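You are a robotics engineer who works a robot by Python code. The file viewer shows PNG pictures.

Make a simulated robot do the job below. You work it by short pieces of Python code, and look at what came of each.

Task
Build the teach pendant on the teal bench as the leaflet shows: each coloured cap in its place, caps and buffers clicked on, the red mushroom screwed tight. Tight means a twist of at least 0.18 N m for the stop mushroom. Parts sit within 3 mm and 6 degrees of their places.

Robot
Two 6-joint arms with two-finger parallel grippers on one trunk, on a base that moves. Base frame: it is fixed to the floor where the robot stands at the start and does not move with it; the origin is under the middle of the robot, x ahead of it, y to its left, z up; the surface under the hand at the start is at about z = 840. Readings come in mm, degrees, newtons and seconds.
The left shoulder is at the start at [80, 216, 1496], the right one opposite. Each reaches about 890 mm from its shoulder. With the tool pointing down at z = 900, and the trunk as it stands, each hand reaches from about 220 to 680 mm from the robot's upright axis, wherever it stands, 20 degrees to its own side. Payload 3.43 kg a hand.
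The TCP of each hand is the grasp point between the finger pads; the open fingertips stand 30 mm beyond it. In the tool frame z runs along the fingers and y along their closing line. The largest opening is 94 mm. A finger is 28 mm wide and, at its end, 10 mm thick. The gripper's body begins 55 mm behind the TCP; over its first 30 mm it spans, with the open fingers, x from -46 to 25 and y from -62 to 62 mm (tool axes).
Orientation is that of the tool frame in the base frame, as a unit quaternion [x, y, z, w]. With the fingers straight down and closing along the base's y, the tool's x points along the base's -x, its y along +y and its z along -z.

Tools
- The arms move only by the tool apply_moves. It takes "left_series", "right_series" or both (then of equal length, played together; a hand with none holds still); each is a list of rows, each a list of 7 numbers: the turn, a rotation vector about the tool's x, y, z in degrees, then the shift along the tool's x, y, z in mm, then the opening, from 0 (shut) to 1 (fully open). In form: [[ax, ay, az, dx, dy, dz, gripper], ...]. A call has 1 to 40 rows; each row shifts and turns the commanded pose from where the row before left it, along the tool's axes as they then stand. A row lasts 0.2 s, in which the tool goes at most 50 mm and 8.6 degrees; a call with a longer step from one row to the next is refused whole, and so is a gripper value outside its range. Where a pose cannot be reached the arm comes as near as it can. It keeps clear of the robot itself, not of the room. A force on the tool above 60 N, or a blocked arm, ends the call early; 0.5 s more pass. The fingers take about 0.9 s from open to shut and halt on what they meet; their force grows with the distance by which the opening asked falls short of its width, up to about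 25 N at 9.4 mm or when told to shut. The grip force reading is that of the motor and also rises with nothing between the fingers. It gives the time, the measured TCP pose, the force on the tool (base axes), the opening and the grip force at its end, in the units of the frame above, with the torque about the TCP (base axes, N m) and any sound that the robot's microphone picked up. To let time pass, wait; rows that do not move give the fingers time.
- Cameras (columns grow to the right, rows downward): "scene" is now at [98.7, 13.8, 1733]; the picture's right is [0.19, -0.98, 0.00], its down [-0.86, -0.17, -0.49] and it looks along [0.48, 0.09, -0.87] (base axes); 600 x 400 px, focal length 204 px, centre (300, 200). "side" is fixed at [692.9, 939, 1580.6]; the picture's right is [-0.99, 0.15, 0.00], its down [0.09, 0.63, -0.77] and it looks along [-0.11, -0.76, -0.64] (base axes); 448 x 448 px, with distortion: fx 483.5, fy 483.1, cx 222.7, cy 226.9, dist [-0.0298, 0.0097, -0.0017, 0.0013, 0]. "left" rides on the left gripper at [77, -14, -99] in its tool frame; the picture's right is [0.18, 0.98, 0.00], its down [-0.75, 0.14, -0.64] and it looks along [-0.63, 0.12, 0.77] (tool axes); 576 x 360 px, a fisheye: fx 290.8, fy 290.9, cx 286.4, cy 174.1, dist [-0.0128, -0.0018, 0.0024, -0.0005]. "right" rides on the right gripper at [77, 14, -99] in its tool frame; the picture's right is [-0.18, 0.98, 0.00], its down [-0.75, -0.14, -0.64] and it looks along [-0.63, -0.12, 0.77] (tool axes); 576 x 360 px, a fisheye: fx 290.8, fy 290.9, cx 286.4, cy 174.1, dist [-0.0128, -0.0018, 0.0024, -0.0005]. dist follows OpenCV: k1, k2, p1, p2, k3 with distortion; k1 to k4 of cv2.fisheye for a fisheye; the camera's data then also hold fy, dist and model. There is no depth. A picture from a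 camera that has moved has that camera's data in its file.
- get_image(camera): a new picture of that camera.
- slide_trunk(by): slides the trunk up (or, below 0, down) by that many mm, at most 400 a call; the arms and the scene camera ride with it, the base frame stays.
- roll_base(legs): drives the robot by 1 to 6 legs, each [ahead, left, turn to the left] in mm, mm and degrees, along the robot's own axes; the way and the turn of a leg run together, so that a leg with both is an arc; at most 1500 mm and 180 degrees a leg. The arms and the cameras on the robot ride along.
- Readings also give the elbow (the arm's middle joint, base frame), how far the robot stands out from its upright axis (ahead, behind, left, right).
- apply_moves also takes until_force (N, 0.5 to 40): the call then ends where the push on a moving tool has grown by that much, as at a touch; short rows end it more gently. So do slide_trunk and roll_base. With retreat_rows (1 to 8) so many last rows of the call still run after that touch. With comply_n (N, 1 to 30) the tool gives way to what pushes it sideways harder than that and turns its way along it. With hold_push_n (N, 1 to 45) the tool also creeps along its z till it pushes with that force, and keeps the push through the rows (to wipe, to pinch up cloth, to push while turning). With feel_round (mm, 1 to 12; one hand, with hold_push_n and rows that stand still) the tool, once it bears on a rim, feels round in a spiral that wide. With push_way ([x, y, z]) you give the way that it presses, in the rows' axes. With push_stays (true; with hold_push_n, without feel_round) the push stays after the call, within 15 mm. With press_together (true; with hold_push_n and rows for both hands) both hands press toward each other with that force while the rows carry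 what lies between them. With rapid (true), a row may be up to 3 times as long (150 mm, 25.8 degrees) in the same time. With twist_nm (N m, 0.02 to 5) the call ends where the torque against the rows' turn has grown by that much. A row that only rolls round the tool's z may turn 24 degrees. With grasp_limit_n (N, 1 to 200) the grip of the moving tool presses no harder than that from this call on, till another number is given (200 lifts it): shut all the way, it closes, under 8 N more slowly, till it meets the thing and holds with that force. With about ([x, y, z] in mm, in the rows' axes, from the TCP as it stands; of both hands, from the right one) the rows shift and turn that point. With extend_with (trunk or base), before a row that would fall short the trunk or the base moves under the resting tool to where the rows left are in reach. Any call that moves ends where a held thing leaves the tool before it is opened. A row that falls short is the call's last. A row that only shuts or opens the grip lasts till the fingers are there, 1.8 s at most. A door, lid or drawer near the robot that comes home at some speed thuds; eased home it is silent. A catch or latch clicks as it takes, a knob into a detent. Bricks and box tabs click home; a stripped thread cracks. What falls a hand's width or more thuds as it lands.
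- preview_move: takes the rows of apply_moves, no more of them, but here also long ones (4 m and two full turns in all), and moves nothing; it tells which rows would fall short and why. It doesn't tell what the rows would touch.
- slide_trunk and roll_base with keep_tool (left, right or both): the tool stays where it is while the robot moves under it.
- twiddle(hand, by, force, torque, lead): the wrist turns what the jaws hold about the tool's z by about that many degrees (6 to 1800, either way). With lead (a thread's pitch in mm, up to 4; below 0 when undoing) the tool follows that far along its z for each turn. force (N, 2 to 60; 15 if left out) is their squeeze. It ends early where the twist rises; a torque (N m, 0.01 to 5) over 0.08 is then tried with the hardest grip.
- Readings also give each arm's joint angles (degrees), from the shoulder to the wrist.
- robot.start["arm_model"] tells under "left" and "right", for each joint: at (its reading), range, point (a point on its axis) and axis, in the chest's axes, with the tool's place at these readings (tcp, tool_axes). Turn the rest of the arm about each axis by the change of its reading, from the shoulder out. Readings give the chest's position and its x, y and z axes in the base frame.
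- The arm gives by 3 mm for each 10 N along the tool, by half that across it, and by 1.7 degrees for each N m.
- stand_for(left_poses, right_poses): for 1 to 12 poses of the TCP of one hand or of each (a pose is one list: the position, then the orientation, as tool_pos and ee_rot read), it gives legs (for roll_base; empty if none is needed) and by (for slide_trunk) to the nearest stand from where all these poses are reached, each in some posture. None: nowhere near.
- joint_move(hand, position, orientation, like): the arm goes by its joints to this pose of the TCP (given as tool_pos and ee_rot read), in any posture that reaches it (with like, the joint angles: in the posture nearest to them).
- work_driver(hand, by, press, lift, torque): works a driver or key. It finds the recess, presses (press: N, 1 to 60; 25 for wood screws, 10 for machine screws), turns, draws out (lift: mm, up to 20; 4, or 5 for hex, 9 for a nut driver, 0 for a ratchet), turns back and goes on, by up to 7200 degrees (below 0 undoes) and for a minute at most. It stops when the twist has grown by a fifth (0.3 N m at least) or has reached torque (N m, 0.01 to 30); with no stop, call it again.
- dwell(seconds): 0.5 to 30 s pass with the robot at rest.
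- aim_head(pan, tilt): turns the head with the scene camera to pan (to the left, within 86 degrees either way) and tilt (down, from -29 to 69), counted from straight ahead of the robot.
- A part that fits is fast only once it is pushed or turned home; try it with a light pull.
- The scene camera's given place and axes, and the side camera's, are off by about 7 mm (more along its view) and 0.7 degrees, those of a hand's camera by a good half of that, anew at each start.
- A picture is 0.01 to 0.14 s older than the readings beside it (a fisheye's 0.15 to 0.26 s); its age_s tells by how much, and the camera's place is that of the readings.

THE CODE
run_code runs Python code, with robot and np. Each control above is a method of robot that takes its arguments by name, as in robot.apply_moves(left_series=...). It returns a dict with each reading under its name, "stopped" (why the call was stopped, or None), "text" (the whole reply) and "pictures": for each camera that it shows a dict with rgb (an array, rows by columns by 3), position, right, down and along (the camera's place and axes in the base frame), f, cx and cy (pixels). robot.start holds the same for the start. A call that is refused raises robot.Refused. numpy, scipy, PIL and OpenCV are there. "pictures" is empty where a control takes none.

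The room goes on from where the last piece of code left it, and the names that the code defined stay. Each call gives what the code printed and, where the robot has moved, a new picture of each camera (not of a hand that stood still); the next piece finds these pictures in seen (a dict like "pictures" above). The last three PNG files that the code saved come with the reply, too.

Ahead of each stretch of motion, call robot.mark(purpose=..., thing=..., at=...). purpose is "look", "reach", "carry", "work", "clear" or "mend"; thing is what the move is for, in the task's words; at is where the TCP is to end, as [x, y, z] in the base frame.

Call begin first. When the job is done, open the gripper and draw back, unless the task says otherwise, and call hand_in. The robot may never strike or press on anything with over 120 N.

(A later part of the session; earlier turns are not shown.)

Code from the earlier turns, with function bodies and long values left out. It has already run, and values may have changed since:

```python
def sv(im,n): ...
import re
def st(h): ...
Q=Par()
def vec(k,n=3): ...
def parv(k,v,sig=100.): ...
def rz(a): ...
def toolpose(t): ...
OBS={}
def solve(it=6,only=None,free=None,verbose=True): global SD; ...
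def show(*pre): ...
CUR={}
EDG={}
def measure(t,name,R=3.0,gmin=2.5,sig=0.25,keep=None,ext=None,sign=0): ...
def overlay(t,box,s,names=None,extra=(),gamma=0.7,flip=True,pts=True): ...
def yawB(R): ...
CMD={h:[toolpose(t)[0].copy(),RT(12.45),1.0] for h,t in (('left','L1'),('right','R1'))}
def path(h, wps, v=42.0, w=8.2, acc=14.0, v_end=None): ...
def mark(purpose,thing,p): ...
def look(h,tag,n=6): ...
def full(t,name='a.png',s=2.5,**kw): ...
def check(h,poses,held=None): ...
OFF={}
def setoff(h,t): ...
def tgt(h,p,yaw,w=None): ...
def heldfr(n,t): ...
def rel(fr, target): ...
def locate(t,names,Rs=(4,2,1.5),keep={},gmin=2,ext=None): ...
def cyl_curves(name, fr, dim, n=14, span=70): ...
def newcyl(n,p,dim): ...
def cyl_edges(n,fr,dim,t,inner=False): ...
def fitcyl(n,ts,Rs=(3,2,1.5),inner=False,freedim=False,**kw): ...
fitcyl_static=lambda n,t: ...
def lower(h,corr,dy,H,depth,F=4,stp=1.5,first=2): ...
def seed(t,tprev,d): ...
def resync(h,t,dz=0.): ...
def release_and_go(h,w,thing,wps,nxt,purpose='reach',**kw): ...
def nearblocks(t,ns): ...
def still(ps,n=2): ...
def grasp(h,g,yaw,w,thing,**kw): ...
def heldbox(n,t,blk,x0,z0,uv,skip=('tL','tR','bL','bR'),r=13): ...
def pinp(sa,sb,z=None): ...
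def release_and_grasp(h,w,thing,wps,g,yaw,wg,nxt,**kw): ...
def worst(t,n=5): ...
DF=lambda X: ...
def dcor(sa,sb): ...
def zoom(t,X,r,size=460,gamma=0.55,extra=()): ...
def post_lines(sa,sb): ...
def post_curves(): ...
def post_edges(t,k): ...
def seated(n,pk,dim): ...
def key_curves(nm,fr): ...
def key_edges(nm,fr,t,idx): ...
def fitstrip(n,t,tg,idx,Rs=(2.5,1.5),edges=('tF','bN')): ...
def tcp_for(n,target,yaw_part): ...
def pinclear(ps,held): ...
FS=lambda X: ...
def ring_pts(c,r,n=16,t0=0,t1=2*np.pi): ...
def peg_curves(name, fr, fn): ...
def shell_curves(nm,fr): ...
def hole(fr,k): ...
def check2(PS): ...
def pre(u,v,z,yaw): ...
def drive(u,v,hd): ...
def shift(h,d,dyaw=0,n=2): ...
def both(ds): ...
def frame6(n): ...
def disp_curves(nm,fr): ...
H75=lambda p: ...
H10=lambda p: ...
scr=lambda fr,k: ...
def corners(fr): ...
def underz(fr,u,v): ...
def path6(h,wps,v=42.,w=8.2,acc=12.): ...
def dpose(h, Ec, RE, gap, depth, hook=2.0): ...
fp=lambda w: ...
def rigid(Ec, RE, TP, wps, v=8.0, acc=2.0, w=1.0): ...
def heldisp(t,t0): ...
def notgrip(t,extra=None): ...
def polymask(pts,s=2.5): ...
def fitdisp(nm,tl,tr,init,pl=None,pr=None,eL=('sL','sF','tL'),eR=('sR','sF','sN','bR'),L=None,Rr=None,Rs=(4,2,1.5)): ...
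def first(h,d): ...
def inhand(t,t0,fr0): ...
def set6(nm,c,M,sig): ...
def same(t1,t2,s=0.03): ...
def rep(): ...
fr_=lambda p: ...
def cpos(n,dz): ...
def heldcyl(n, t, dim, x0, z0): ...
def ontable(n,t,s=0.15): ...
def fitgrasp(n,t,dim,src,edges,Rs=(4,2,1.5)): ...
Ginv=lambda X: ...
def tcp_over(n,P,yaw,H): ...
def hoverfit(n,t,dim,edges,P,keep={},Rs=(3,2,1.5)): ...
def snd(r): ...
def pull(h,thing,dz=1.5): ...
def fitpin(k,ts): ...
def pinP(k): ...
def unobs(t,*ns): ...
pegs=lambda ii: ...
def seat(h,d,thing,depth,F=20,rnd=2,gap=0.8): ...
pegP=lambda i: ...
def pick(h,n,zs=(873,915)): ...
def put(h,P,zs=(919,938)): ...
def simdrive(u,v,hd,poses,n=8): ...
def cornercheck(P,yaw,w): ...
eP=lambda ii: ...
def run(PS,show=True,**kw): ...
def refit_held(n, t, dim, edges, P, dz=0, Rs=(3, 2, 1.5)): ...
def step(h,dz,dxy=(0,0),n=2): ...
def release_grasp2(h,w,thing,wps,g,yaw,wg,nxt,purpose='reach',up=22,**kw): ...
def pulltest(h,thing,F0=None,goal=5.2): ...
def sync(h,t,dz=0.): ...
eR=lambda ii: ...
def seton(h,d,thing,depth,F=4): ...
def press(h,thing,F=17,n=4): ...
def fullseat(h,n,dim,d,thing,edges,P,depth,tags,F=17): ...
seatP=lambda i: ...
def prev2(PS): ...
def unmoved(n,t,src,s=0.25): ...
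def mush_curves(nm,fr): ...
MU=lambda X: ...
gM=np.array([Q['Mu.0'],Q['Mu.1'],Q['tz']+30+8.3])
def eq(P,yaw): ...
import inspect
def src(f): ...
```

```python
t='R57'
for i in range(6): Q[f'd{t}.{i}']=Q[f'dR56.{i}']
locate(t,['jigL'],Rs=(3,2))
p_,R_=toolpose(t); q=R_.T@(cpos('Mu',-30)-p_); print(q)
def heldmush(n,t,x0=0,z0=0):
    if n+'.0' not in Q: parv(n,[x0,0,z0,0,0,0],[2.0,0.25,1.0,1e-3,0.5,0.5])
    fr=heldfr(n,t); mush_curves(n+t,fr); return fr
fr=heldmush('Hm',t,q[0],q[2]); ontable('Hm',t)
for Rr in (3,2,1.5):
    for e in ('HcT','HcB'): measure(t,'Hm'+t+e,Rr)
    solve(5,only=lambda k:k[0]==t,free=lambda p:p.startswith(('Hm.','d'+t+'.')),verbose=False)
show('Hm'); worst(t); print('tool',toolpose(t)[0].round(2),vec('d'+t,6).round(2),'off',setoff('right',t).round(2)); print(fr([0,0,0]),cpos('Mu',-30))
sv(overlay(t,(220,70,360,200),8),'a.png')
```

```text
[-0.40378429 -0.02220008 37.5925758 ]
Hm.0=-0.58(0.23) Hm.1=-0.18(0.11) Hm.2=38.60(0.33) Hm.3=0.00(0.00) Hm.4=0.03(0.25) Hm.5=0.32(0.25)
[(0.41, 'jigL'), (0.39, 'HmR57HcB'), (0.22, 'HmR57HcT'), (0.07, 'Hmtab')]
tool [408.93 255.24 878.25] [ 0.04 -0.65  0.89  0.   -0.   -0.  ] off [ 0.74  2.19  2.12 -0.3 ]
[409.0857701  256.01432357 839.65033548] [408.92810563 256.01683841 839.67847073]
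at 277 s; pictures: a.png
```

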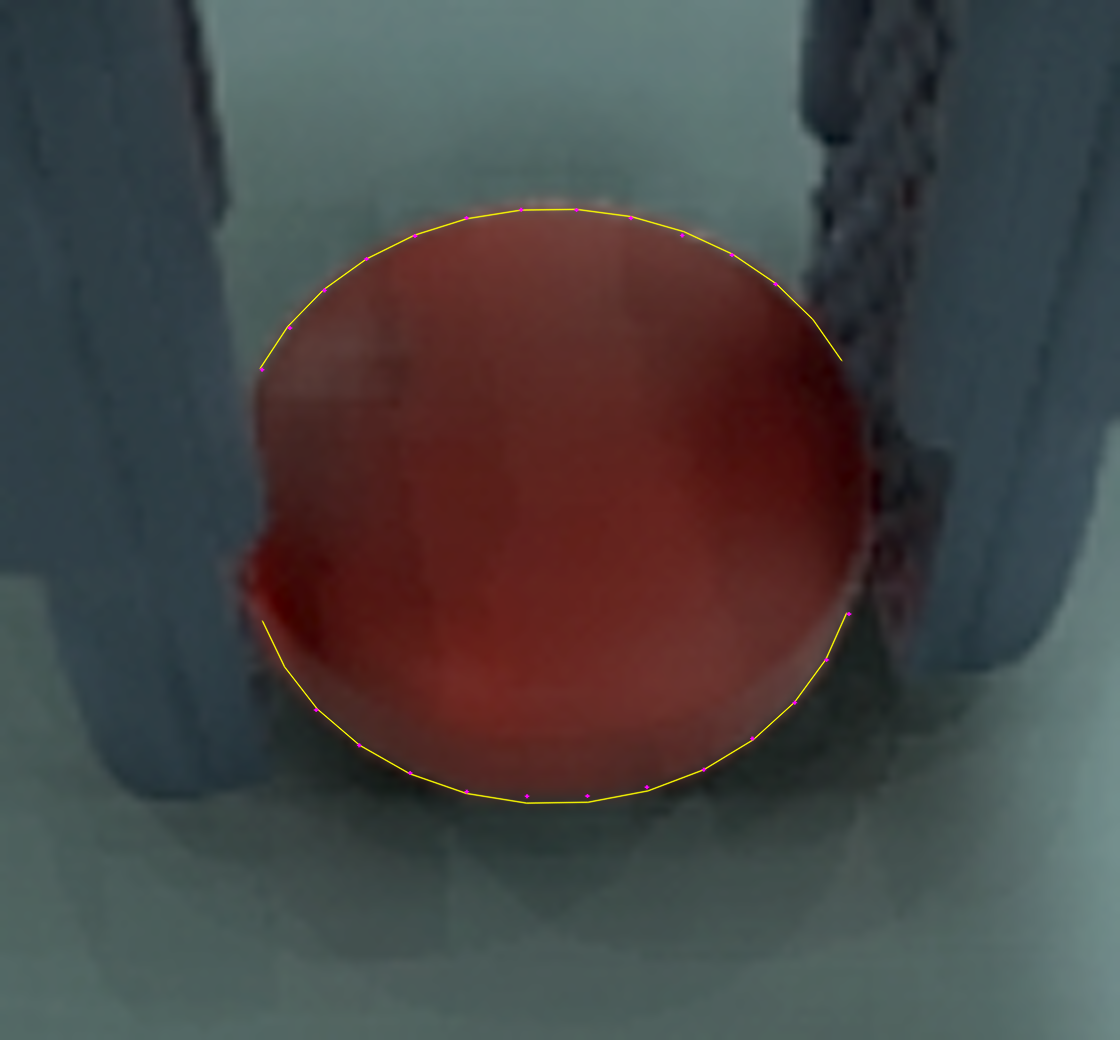

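```python
h='right'
ps=path(h,[tgt(h,[409,255.5,905],90),tgt(h,[420,235,952],97),tgt(h,[470,90,958],130),tgt(h,[511,-43,958],160)],v=42,acc=12)
print(len(ps),check(h,ps)); print([np.r_[p,yawB(R)].round(0).tolist() for p,R,g in ps])
print(prev2({h:ps})[:400])
simdrive(199,-118,-7,{'right':ps[-1],'left':tuple(CMD['left'])})
```

```text
13 {'leaf': 188, 'wallR': 157, 'wallF': 375, 'other': 69, 'tipz': 857, 'arm': 22}
[[408.0, 253.0, 887.0, 90.0], [409.0, 253.0, 909.0, 91.0], [414.0, 242.0, 940.0, 94.0], [426.0, 217.0, 952.0, 102.0], [438.0, 184.0, 954.0, 109.0], [449.0, 149.0, 955.0, 117.0], [461.0, 114.0, 956.0, 124.0], [472.0, 80.0, 956.0, 132.0], [483.0, 46.0, 956.0, 140.0], [493.0, 13.0, 956.0, 147.0], [502.0, -16.0, 956.0, 154.0], [507.0, -36.0, 956.0, 158.0], [510.0, -45.0, 956.0, 160.0]]
every row is in reach
[[198.0, -120.0], ('r', [510.0, -45.0, 956.0], 160, 'leaf', 188, 'wall', 400), ('l', [362.0, 478.0, 926.0], -40, 'leaf', 494, 'wall', 913)]
[[198.0, -120.0], ('r', [516.0, -74.0, 956.0], 155, 'leaf', 187, 'wall', 364), ('l', [417.0, 460.0, 926.0], -45, 'leaf', 450, 'wall', 896)]
[[198.0, -120.0], ('r', [519.0, -104.0, 956.0], 150, 'leaf', 190, 'wall', 327), ('l', [471.0, 438.0, 926.0], -51, 'leaf', 405, 'wall', 875)]
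[[198.0, -119.0], ('r', [519.0, -134.0, 956.0], 144, 'leaf', 196, 'wall', 291), ('l', [521.0, 410.0, 926.0], -56, 'leaf', 357, 'wall', 849)]
[[198.0, -119.0], ('r', [516.0, -163.0, 956.0], 139, 'leaf', 201, 'wall', 255), ('l', [570.0, 378.0, 926.0], -61, 'leaf', 307, 'wall', 820)]
[[198.0, -119.0], ('r', [511.0, -193.0, 956.0], 133, 'leaf', 207, 'wall', 221), ('l', [615.0, 341.0, 926.0], -67, 'leaf', 253, 'wall', 786)]
[[199.0, -118.0], ('r', [503.0, -221.0, 956.0], 128, 'leaf', 215, 'wall', 188), ('l', [656.0, 301.0, 926.0], -72, 'leaf', 199, 'wall', 750)]
[[199.0, -118.0], ('r', [492.0, -249.0, 956.0], 123, 'leaf', 224, 'wall', 157), ('l', [693.0, 256.0, 926.0], -78, 'leaf', 143, 'wall', 710)]
[[199.0, -118.0], ('r', [479.0, -276.0, 956.0], 117, 'leaf', 236, 'wall', 128), ('l', [726.0, 209.0, 926.0], -83, 'leaf', 86, 'wall', 667)]
at 277 s; pictures: scene, side
```

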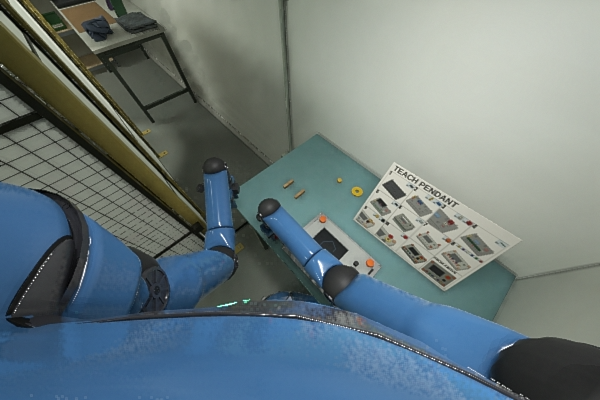

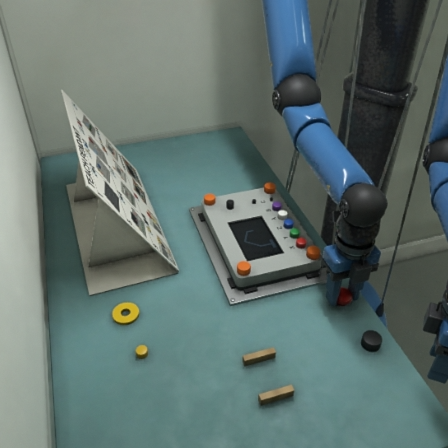

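```python
mark('carry','red mushroom',ps[-1][0]); r=run({h:ps})
mark('reach','yellow cap',[726,209,928]); r=drive(199,-118,-7); print(r['stopped'],r.get('heard'))
look('left','L44'); sv(overlay('L44',(0,0,576,360),2.5,names=[]),'a.png')
```

```text
stopped: None | t 280.4
right uvz [508.7 -42.4 954.4] yaw 160.06 zax [-0.16  0.28] F [ 0.7  1.  -0.1] T [ 0.   -0.03 -0.02] w 38.5 gf 25.0 q [-23.2, -18.2, 0.0, 126.4, 0.2, -108.1, -101.1]
stopped: None | t 282.9
stand [ 199.  -113.5   -5.9 1450.9]
left uvz [715.5 223.7 928.6] yaw -81.52 zax [-0.16  0.16] F [0.4 0.1 0.1] T [0.01 0.02 0.01] w 37.1 gf 0.0 q [23.3, 12.9, 0.0, 88.8, -0.3, -101.7, -99.1]
right uvz [ 480.4 -267.   954.2] yaw 118.4 zax [0.07 0.09] F [ 0.3 -0.6 -0.1] T [-0.02 -0.01  0.  ] w 38.5 gf 24.8 q [-23.3, -18.2, 0.0, 126.4, 0.2, -108.1, -100.8]
None None
at 283 s; pictures: scene, right, left, side, a.png
```

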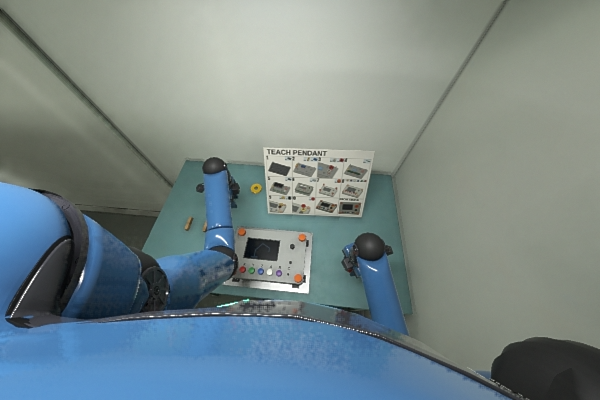

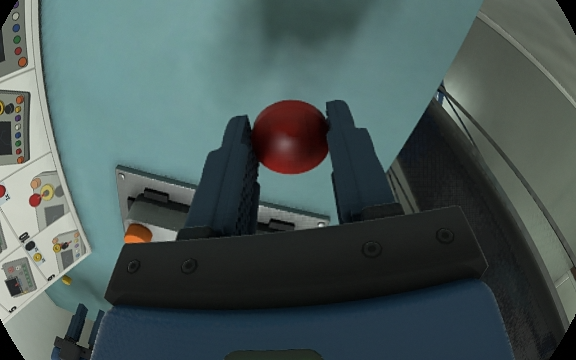

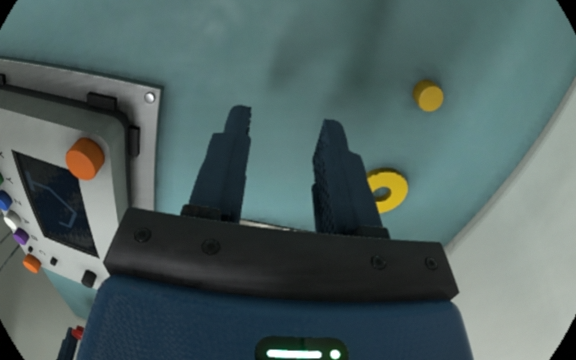

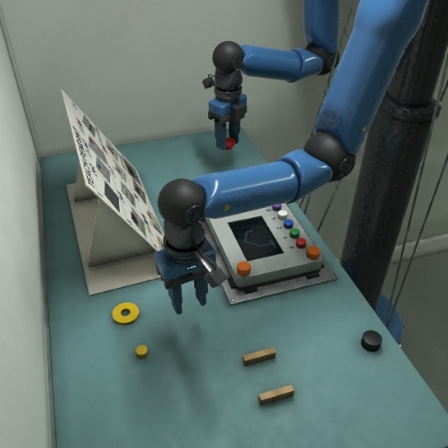

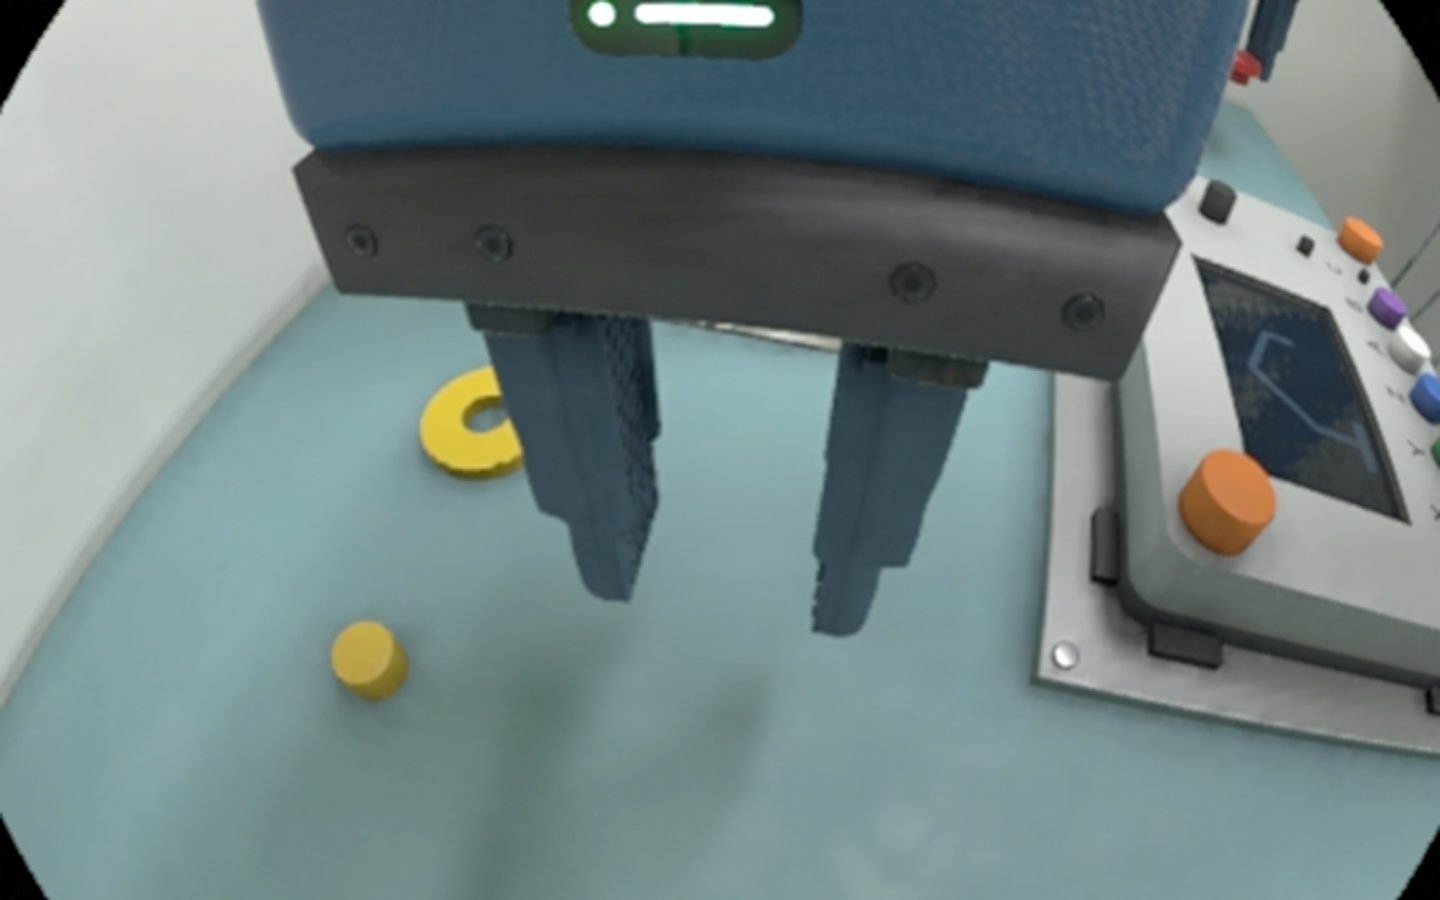

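```python
t='L44'
print([k for k in CUR if not re.search(r'[LR]\d\d',k)])
show('Cy','Rg','rgd','Kn','knd','capd')
print([k for k in OBS if k[1].startswith(('Rg','Cy','Kn'))])
sv(overlay(t,(0,0,576,360),2.5,names=['jigL','jigF','bFLcT','bFLcB','CycT','CycB','RgcT','RgcB','GsT','GsB']),'a.png')
```

```text
vFL', 'sWvFR', 'sWvNL', 'sWvNR', 'SbtF', 'SbtN', 'SbtL', 'SbtR', 'SbbF', 'SbbN', 'SbbL', 'SbbR', 'SbvFL', 'SbvFR', 'SbvNL', 'SbvNR', 'CycT', 'CycB', 'CycI', 'CycS+', 'CycS-', 'CbcT', 'CbcB', 'CbcI', 'CbcS+', 'CbcS-', 'CgcT', 'CgcB', 'CgcI', 'CgcS+', 'CgcS-', 'CpcT', 'CpcB', 'CpcI', 'CpcS+', 'CpcS-', 'O1cT', 'O1cB', 'O1cI', 'O1cS+', 'O1cS-', 'O2cT', 'O2cB', 'O2cI', 'O2cS+', 'O2cS-', 'O3cT', 'O3cB', 'O3cI', 'O3cS+', 'O3cS-', 'Sbk0F', 'Sbk0N', 'Sbk0L', 'Sbk0R', 'Sbk1F', 'Sbk1N', 'Sbk1L', 'Sbk1R', 'Sbk2F', 'Sbk2N', 'Sbk2L', 'Sbk2R', 'Sbk3F', 'Sbk3N', 'Sbk3L', 'Sbk3R', 'Sbk4F', 'Sbk4N', 'Sbk4L', 'Sbk4R', 'Sbk5F', 'Sbk5N', 'Sbk5L', 'Sbk5R', 'Sbq0F', 'Sbq0N', 'Sbq0L', 'Sbq0R', 'Sbq1F', 'Sbq1N', 'Sbq1L', 'Sbq1R', 'Sbq2F', 'Sbq2N', 'Sbq2L', 'Sbq2R', 'Sbq3F', 'Sbq3N', 'Sbq3L', 'Sbq3R', 'Sbq4F', 'Sbq4N', 'Sbq4L', 'Sbq4R', 'Sbq5F', 'Sbq5N', 'Sbq5L', 'Sbq5R', 'hSL3k0F', 'hSL3k0N', 'hSL3k0L', 'hSL3k0R', 'hSL3k1F', 'hSL3k1N', 'hSL3k1L', 'hSL3k1R', 'hSL3k2F', 'hSL3k2N', 'hSL3k2L', 'hSL3k2R', 'hSL3k3F', 'hSL3k3N', 'hSL3k3L', 'hSL3k3R', 'hSL3k4F', 'hSL3k4N', 'hSL3k4L', 'hSL3k4R', 'hSL3k5F', 'hSL3k5N', 'hSL3k5L', 'hSL3k5R', 'hSL3q0F', 'hSL3q0N', 'hSL3q0L', 'hSL3q0R', 'hSL3q1F', 'hSL3q1N', 'hSL3q1L', 'hSL3q1R', 'hSL3q2F', 'hSL3q2N', 'hSL3q2L', 'hSL3q2R', 'hSL3q3F', 'hSL3q3N', 'hSL3q3L', 'hSL3q3R', 'hSL3q4F', 'hSL3q4N', 'hSL3q4L', 'hSL3q4R', 'hSL3q5F', 'hSL3q5N', 'hSL3q5L', 'hSL3q5R', 'hSL3tF', 'hSL3tN', 'hSL3tL', 'hSL3tR', 'hSL3bF', 'hSL3bN', 'hSL3bL', 'hSL3bR', 'hSL3vFL', 'hSL3vFR', 'hSL3vNL',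 'hSL3vNR', 'hS2L4k0F', 'hS2L4k0N', 'hS2L4k0L', 'hS2L4k0R', 'hS2L4k1F', 'hS2L4k1N', 'hS2L4k1L', 'hS2L4k1R', 'hS2L4k2F', 'hS2L4k2N', 'hS2L4k2L', 'hS2L4k2R', 'hS2L4k3F', 'hS2L4k3N', 'hS2L4k3L', 'hS2L4k3R', 'hS2L4k4F', 'hS2L4k4N', 'hS2L4k4L', 'hS2L4k4R', 'hS2L4k5F', 'hS2L4k5N', 'hS2L4k5L', 'hS2L4k5R', 'hS2L4q0F', 'hS2L4q0N', 'hS2L4q0L', 'hS2L4q0R', 'hS2L4q1F', 'hS2L4q1N', 'hS2L4q1L', 'hS2L4q1R', 'hS2L4q2F', 'hS2L4q2N', 'hS2L4q2L', 'hS2L4q2R', 'hS2L4q3F', 'hS2L4q3N', 'hS2L4q3L', 'hS2L4q3R', 'hS2L4q4F', 'hS2L4q4N', 'hS2L4q4L', 'hS2L4q4R', 'hS2L4q5F', 'hS2L4q5N', 'hS2L4q5L', 'hS2L4q5R', 'hS2L4tF', 'hS2L4tN', 'hS2L4tL', 'hS2L4tR', 'hS2L4bF', 'hS2L4bN', 'hS2L4bL', 'hS2L4bR', 'hS2L4vFL', 'hS2L4vFR', 'hS2L4vNL', 'hS2L4vNR', 'FoF', 'FoN', 'FoL', 'FoR', 'FbF', 'FbN', 'FbL', 'FbR', 'FwF', 'FwN', 'FwL', 'FwR', 'FhFL', 'FhFR', 'FhNL', 'FhNR', 'Fp0T', 'Fp0B', 'Fp0S+', 'Fp0S-', 'Fp1T', 'Fp1B', 'Fp1S+', 'Fp1S-', 'Fp2T', 'Fp2B', 'Fp2S+', 'Fp2S-', 'Fp3T', 'Fp3B', 'Fp3S+', 'Fp3S-', 'Fp4T', 'Fp4B', 'Fp4S+', 'Fp4S-', 'Fp5T', 'Fp5B', 'Fp5S+', 'Fp5S-', 'FkT', 'FkB', 'FkS+', 'FkS-', 'FsT', 'FsB', 'FsS+', 'FsS-', 'KncT', 'KncB', 'KncI', 'KncS+', 'KncS-', 'RgcT', 'RgcB', 'RgcI', 'RgcS+', 'RgcS-', 'EtF', 'EtN', 'EtL', 'EtR', 'EbF', 'EbN', 'EbL', 'EbR', 'EvFL', 'EvFR', 'EvNL', 'EvNR', 'EsF', 'EsN', 'EsL', 'EsR', 'E2tF', 'E2tN', 'E2tL', 'E2tR', 'E2bF', 'E2bN', 'E2bL', 'E2bR', 'E2vFL', 'E2vFR', 'E2vNL', 'E2vNR', 'E2sF', 'E2sN', 'E2sL', 'E2sR', 'E3tF', 'E3tN', 'E3tL', 'E3tR', 'E3bF', 'E3bN', 'E3bL', 'E3bR', 'E3vFL', 'E3vFR', 'E3vNL', 'E3vNR', 'E3sF', 'E3sN', 'E3sL', 'E3sR', 'E4tF', 'E4tN', 'E4tL', 'E4tR', 'E4bF', 'E4bN', 'E4bL', 'E4bR', 'E4vFL', 'E4vFR', 'E4vNL', 'E4vNR', 'E4sF', 'E4sN', 'E4sL', 'E4sR', 'E5tF', 'E5tN', 'E5tL', 'E5tR', 'E5bF', 'E5bN', 'E5bL', 'E5bR', 'E5vFL', 'E5vFR', 'E5vNL', 'E5vNR', 'E5sF',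 'E5sN', 'E5sL', 'E5sR', 'E6tF', 'E6tN', 'E6tL', 'E6tR', 'E6bF', 'E6bN', 'E6bL', 'E6bR', 'E6vFL', 'E6vFR', 'E6vNL', 'E6vNR', 'E6sF', 'E6sN', 'E6sL', 'E6sR', 'F2oF', 'F2oN', 'F2oL', 'F2oR', 'F2bF', 'F2bN', 'F2bL', 'F2bR', 'F2wF', 'F2wN', 'F2wL', 'F2wR', 'F2hFL', 'F2hFR', 'F2hNL', 'F2hNR', 'F2p0T', 'F2p0B', 'F2p0S+', 'F2p0S-', 'F2p1T', 'F2p1B', 'F2p1S+', 'F2p1S-', 'F2p2T', 'F2p2B', 'F2p2S+', 'F2p2S-', 'F2p3T', 'F2p3B', 'F2p3S+', 'F2p3S-', 'F2p4T', 'F2p4B', 'F2p4S+', 'F2p4S-', 'F2p5T', 'F2p5B', 'F2p5S+', 'F2p5S-', 'F2kT', 'F2kB', 'F2kS+', 'F2kS-', 'F2sT', 'F2sB', 'F2sS+', 'F2sS-', 'F3oF', 'F3oN', 'F3oL', 'F3oR', 'F3bF', 'F3bN', 'F3bL', 'F3bR', 'F3wF', 'F3wN', 'F3wL', 'F3wR', 'F3hFL', 'F3hFR', 'F3hNL', 'F3hNR', 'F3p0T', 'F3p0B', 'F3p0S+', 'F3p0S-', 'F3p1T', 'F3p1B', 'F3p1S+', 'F3p1S-', 'F3p2T', 'F3p2B', 'F3p2S+', 'F3p2S-', 'F3p3T', 'F3p3B', 'F3p3S+', 'F3p3S-', 'F3p4T', 'F3p4B', 'F3p4S+', 'F3p4S-', 'F3p5T', 'F3p5B', 'F3p5S+', 'F3p5S-', 'F3kT', 'F3kB', 'F3kS+', 'F3kS-', 'F3sT', 'F3sB', 'F3sS+', 'F3sS-', 'F4oF', 'F4oN', 'F4oL', 'F4oR', 'F4bF', 'F4bN', 'F4bL', 'F4bR', 'F4wF', 'F4wN', 'F4wL', 'F4wR', 'F4hFL', 'F4hFR', 'F4hNL', 'F4hNR', 'F4p0T', 'F4p0B', 'F4p0S+', 'F4p0S-', 'F4p1T', 'F4p1B', 'F4p1S+', 'F4p1S-', 'F4p2T', 'F4p2B', 'F4p2S+', 'F4p2S-', 'F4p3T', 'F4p3B', 'F4p3S+', 'F4p3S-', 'F4p4T', 'F4p4B', 'F4p4S+', 'F4p4S-', 'F4p5T', 'F4p5B', 'F4p5S+', 'F4p5S-', 'F4kT', 'F4kB', 'F4kS+', 'F4kS-', 'F4sT', 'F4sB', 'F4sS+', 'F4sS-', 'F5oF', 'F5oN', 'F5oL', 'F5oR', 'F5bF', 'F5bN', 'F5bL', 'F5bR', 'F5wF', 'F5wN', 'F5wL', 'F5wR', 'F5hFL', 'F5hFR', 'F5hNL', 'F5hNR', 'F5p0T', 'F5p0B', 'F5p0S+', 'F5p0S-', 'F5p1T', 'F5p1B', 'F5p1S+', 'F5p1S-', 'F5p2T', 'F5p2B', 'F5p2S+', 'F5p2S-', 'F5p3T', 'F5p3B', 'F5p3S+', 'F5p3S-', 'F5p4T', 'F5p4B', 'F5p4S+', 'F5p4S-', 'F5p5T', 'F5p5B', 'F5p5S+', 'F5p5S-',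 'F5kT', 'F5kB', 'F5kS+', 'F5kS-', 'F5sT', 'F5sB', 'F5sS+', 'F5sS-', 'GoF', 'GoN', 'GoL', 'GoR', 'GbF', 'GbN', 'GbL', 'GbR', 'GwF', 'GwN', 'GwL', 'GwR', 'GhFL', 'GhFR', 'GhNL', 'GhNR', 'Gp0T', 'Gp0B', 'Gp0S+', 'Gp0S-', 'Gp1T', 'Gp1B', 'Gp1S+', 'Gp1S-', 'Gp2T', 'Gp2B', 'Gp2S+', 'Gp2S-', 'Gp3T', 'Gp3B', 'Gp3S+', 'Gp3S-', 'Gp4T', 'Gp4B', 'Gp4S+', 'Gp4S-', 'Gp5T', 'Gp5B', 'Gp5S+', 'Gp5S-', 'GkT', 'GkB', 'GkS+', 'GkS-', 'GsT', 'GsB', 'GsS+', 'GsS-', 'qFLT', 'qFLB', 'qFLS+', 'qFLS-', 'qFRT', 'qFRB', 'qFRS+', 'qFRS-', 'qNLT', 'qNLB', 'qNLS+', 'qNLS-', 'qNRT', 'qNRB', 'qNRS+', 'qNRS-', 'tabR', 'tabF', 'lfR', 'lfF', 'bFLcT', 'bFLcB', 'bFLcI', 'bFLcS+', 'bFLcS-', 'bFRcT', 'bFRcB', 'bFRcI', 'bFRcS+', 'bFRcS-', 'bNLcT', 'bNLcB', 'bNLcI', 'bNLcS+', 'bNLcS-', 'bNRcT', 'bNRcB', 'bNRcI', 'bNRcS+', 'bNRcS-', 'c0cT', 'c0cB', 'c0cI', 'c0cS+', 'c0cS-', 'c1cT', 'c1cB', 'c1cI', 'c1cS+', 'c1cS-', 'c2cT', 'c2cB', 'c2cI', 'c2cS+', 'c2cS-', 'c3cT', 'c3cB', 'c3cI', 'c3cS+', 'c3cS-', 'c4cT', 'c4cB', 'c4cI', 'c4cS+', 'c4cS-', 'c5cT', 'c5cB', 'c5cI', 'c5cS+', 'c5cS-', 'MuHcT', 'MuHcB', 'MuHcI', 'MuHcS+', 'MuHcS-', 'MuScT', 'MuScB', 'MuScI', 'MuScS+', 'MuScS-']
Cy.0=815.60(0.32) Cy.1=261.86(0.29)
Rg.0=829.50(0.41) Rg.1=161.76(0.36)
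rgd.0=25.43(0.25) rgd.1=7.88(0.43)
Kn.0=407.54(0.34) Kn.1=367.99(0.33)
knd.0=17.71(0.08) knd.1=18.53(0.15)
capd.0=10.76(0.02) capd.1=11.76(0.07)
[('L0', 'CycT'), ('L0', 'CycB'), ('L0', 'CycS+'), ('L0', 'CycS-'), ('L1', 'CycT'), ('L1', 'CycB'), ('L1', 'CycS+'), ('R1', 'CycT'), ('R1', 'CycB'), ('R1', 'CycS+'), ('R1', 'CycS-'), ('R0', 'CycT'), ('R0', 'CycB'), ('R0', 'CycS+'), ('R0', 'CycS-'), ('L2', 'CycT'), ('L2', 'CycB'), ('L2', 'CycS+'), ('L2', 'CycS-'), ('L3', 'CycT'), ('L3', 'CycB'), ('R21', 'CycT'), ('R21', 'CycB'), ('R21', 'KncT'), ('R21', 'KncB'), ('R21', 'KncS+'), ('R21', 'KncS-'), ('SD', 'KncT'), ('SD', 'KncB'), ('SD', 'KncS+'), ('SD', 'KncS-'), ('L1', 'RgcT'), ('L1', 'RgcB'), ('R0', 'RgcT'), ('R0', 'RgcB'), ('SD', 'RgcT'), ('SD', 'RgcB'), ('R21', 'RgcT'), ('L6', 'KncT'), ('L6', 'KncB'), ('R22', 'CycT'), ('R22', 'CycB'), ('R22', 'KncT'), ('R22', 'KncB'), ('L7', 'KncT'), ('L7', 'KncB'), ('R23', 'CycT'), ('R23', 'CycB'), ('R23', 'KncT'), ('R23', 'KncB'), ('L8', 'KncT'), ('L8', 'KncB'), ('SD2', 'Cyblob'), ('SC3', 'Cyblob'), ('R26', 'CycT'), ('R26', 'CycB'), ('L11', 'KncT'), ('L11', 'KncB'), ('L12', 'KncT'), ('L12', 'KncB'), ('R27', 'CycT'), ('R27', 'CycB'), ('L13', 'RgcT'), ('L13', 'RgcB'), ('L14', 'RgcT'), ('L14', 'RgcB'), ('L15', 'RgcT'), ('L15', 'RgcB'), ('L20', 'KncT'), ('L20', 'KncB'), ('L25', 'CycT'), ('L25', 'CycB'), ('L26', 'CycT'), ('L26', 'CycB'), ('L27', 'CycT'), ('L27', 'CycB'), ('L28', 'RgcT'), ('L28', 'RgcB'), ('L28', 'CycT'), ('L28', 'CycB'), ('L31', 'CycT'), ('L31', 'CycB'), ('L39', 'CycT'), ('L39', 'CycB'), ('L39', 'RgcT'), ('L39', 'RgcB'), ('L40', 'CycT'), ('L40', 'CycB'), ('L40', 'RgcT'), ('R52', 'KncB'), ('R56', 'KncB')]
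at 283 s; pictures: a.png
```

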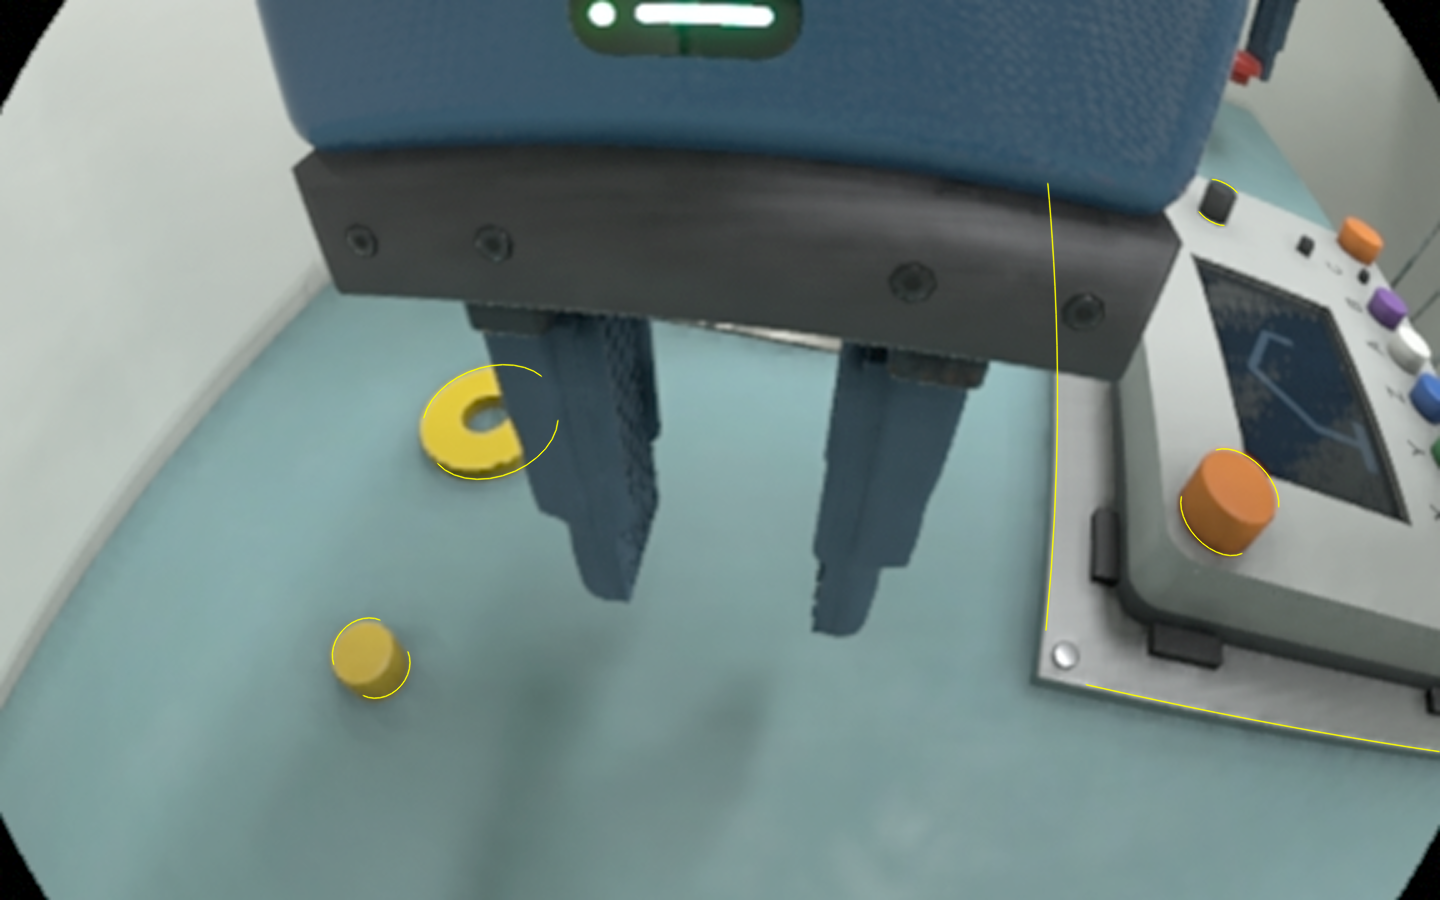

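```python
t='L44'
locate(t,['jigL','jigF','CycT','CycB','GwF','GwL','GwN','GsT','GsB','RgcT','RgcB'],Rs=(3,2,1.5)); worst(t,11)
print(vec('d'+t,6).round(2),setoff('left',t).round(2))
solve(5,only=lambda k:k[0]==t or k[1].startswith(('Cy','Rg')),free=lambda p:p.startswith(('d'+t+'.','Cy.','Rg.')),verbose=False); show('Cy','Rg'); print(setoff('left',t).round(2))
full(t)
h='left'; gY=cpos('Cy',3.2); print(gY)
ps=path(h,[tgt(h,[790,252,915],-88,37),tgt(h,gY+[0,0,19],-90,37),tgt(h,gY,-90,37)],v=36,acc=9)
print(len(ps),check(h,ps),[np.r_[p,yawB(R)].round(0).tolist() for p,R,g in ps]); print(prev2({h:ps})[:300])
```

```text
[(0.23, 'CycT'), (0.21, 'RgcT'), (0.2, 'GwN'), (0.19, 'CycB'), (0.16, 'GwL'), (0.15, 'RgcB'), (0.12, 'jigF'), (0.09, 'jigL')]
[-0.28 -0.64  0.7   0.03  0.05 -0.12] [-0.81 -0.47  0.87 -0.12]
Cy.0=815.59(0.04) Cy.1=261.90(0.04)
Rg.0=829.51(0.08) Rg.1=161.65(0.08)
[-0.84 -0.48  0.88 -0.12]
[815.59296192 261.89645442 872.87847073]
7 {'leaf': 105, 'wallR': 601, 'wallF': 106, 'other': 301, 'tipz': 842, 'arm': 19} [[724.0, 227.0, 928.0, -82.0], [740.0, 233.0, 927.0, -84.0], [764.0, 242.0, 923.0, -86.0], [795.0, 254.0, 912.0, -88.0], [814.0, 262.0, 897.0, -90.0], [816.0, 262.0, 881.0, -90.0], [816.0, 262.0, 872.0, -90.0]]
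every row is in reach
at 283 s; pictures: scene, side, a.png
```

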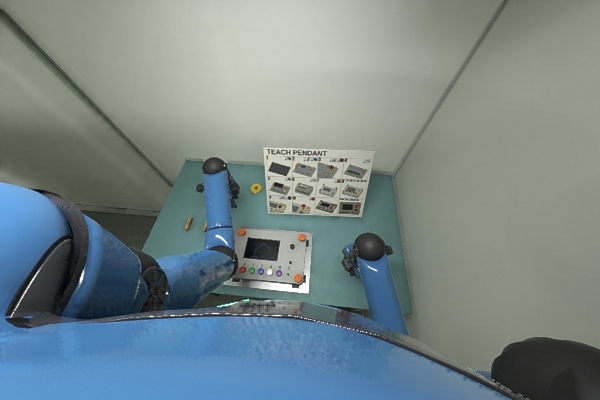

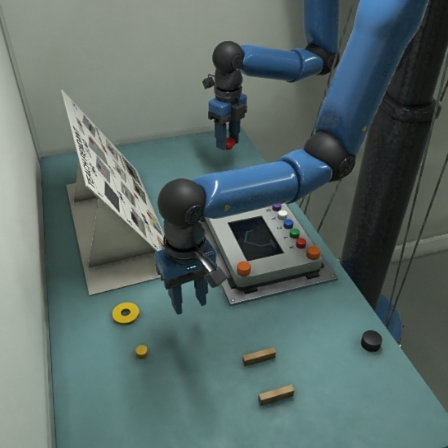

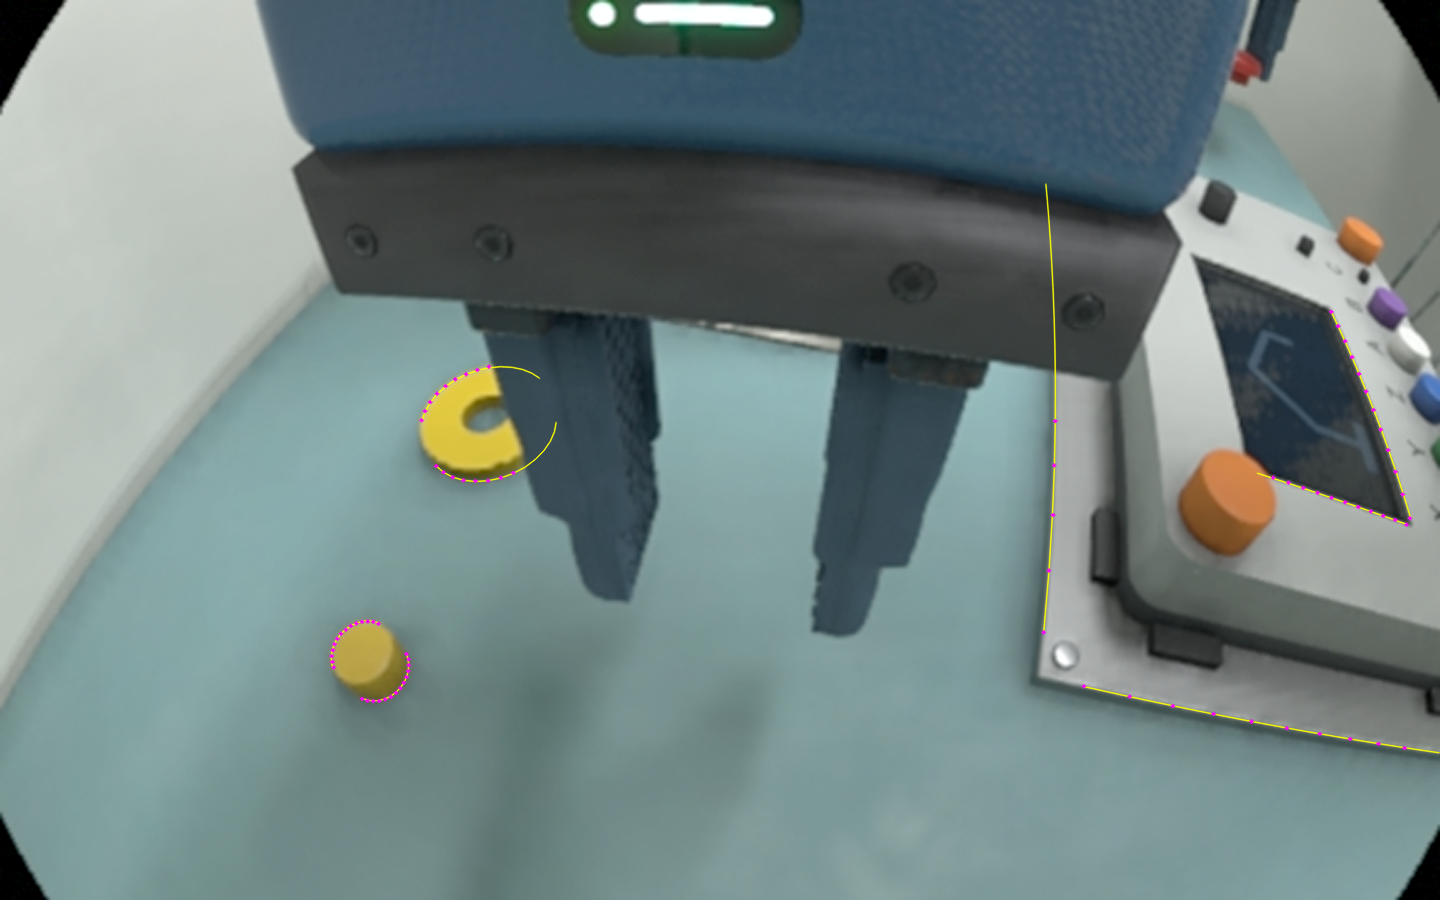

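```python
mark('reach','yellow cap',gY); c=(ps[-1][0],ps[-1][1],0.0); r=run({h:ps+[c,c]})
look('left','L45')
t='L45'
for i in range(6): Q[f'd{t}.{i}']=Q[f'dL44.{i}']
sv(overlay(t,(0,0,576,360),2.5,names=['jigL','jigF','bFLcT','bFLcB','CycT','CycB','RgcT','RgcB']),'a.png')
```

```text
stopped: None | t 285.7
left uvz [813.5 261.1 872.4] yaw -89.77 zax [0.09 0.07] F [-0.4  0.9  0.2] T [-0.03 -0.   -0.01] w 21.0 gf 25.0 q [24.1, 34.6, 0.0, 44.5, 0.0, -79.0, -108.1]
{'left_mean force': [0.22, -0.34, 0.64], 'right_mean force': [-0.18, -0.07, -0.72]}
at 286 s; pictures: scene, left, side, a.png
```

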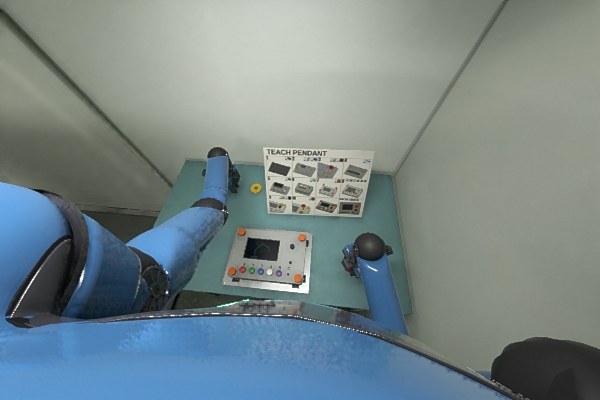

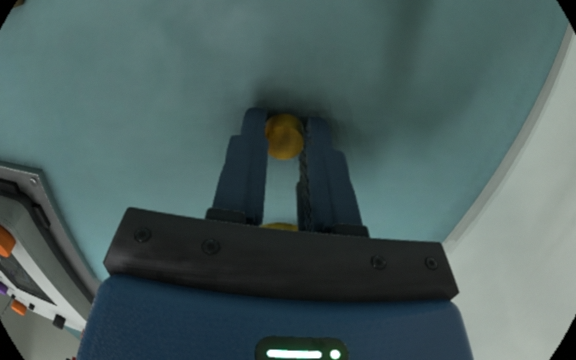

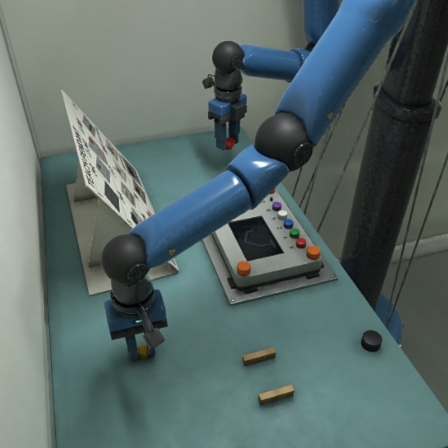

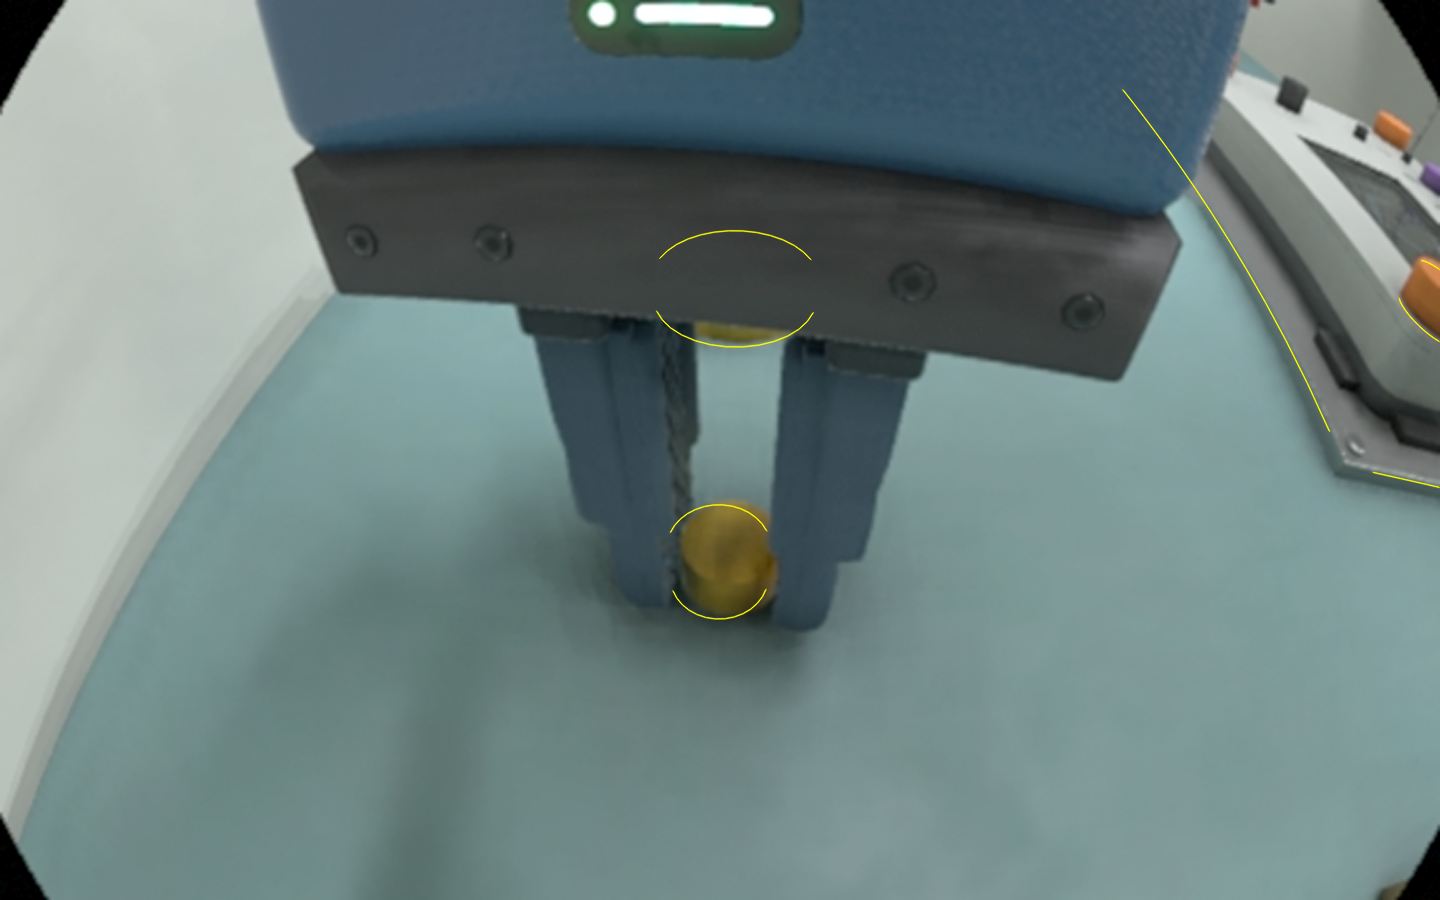

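```python
fitgrasp('Hy','L45','capd','Cy',['jigF','jigL','GsT','GsB'],Rs=(3,2,1.5))
unmoved('Hy','L45','Cy')
print([ (k,round(Q[k],2)) for k in Q if re.match(r'H[a-z]+\.[012]$',k)])
sv(overlay('L45',(240,90,330,180),10),'b.png')
```

```text
Hy.0=-0.17(0.23) Hy.1=0.10(0.13) Hy.2=33.26(0.35) Hy.3=-0.00(0.00) Hy.4=-0.09(0.26) Hy.5=-0.05(0.26)
[(0.29, 'HyL45cB'), (0.28, 'HyL45cT'), (0.26, 'GsB'), (0.17, 'GsT'), (0.08, 'jigL')]
tool [813.2  261.62 872.91] [-0.33  0.04  0.31  0.04 -0.02  0.  ] off [-3.23 -0.75  0.92  0.06]
Hy.0=-0.15(0.23) Hy.1=0.09(0.13) Hy.2=33.25(0.35) Hy.3=-0.00(0.00) Hy.4=-0.07(0.26) Hy.5=-0.05(0.26)
[('Hm.0', np.float64(-0.58)), ('Hm.1', np.float64(-0.18)), ('Hm.2', np.float64(38.6)), ('Hy.0', np.float64(-0.15)), ('Hy.1', np.float64(0.09)), ('Hy.2', np.float64(33.25))]
at 286 s; pictures: a.png, b.png
```

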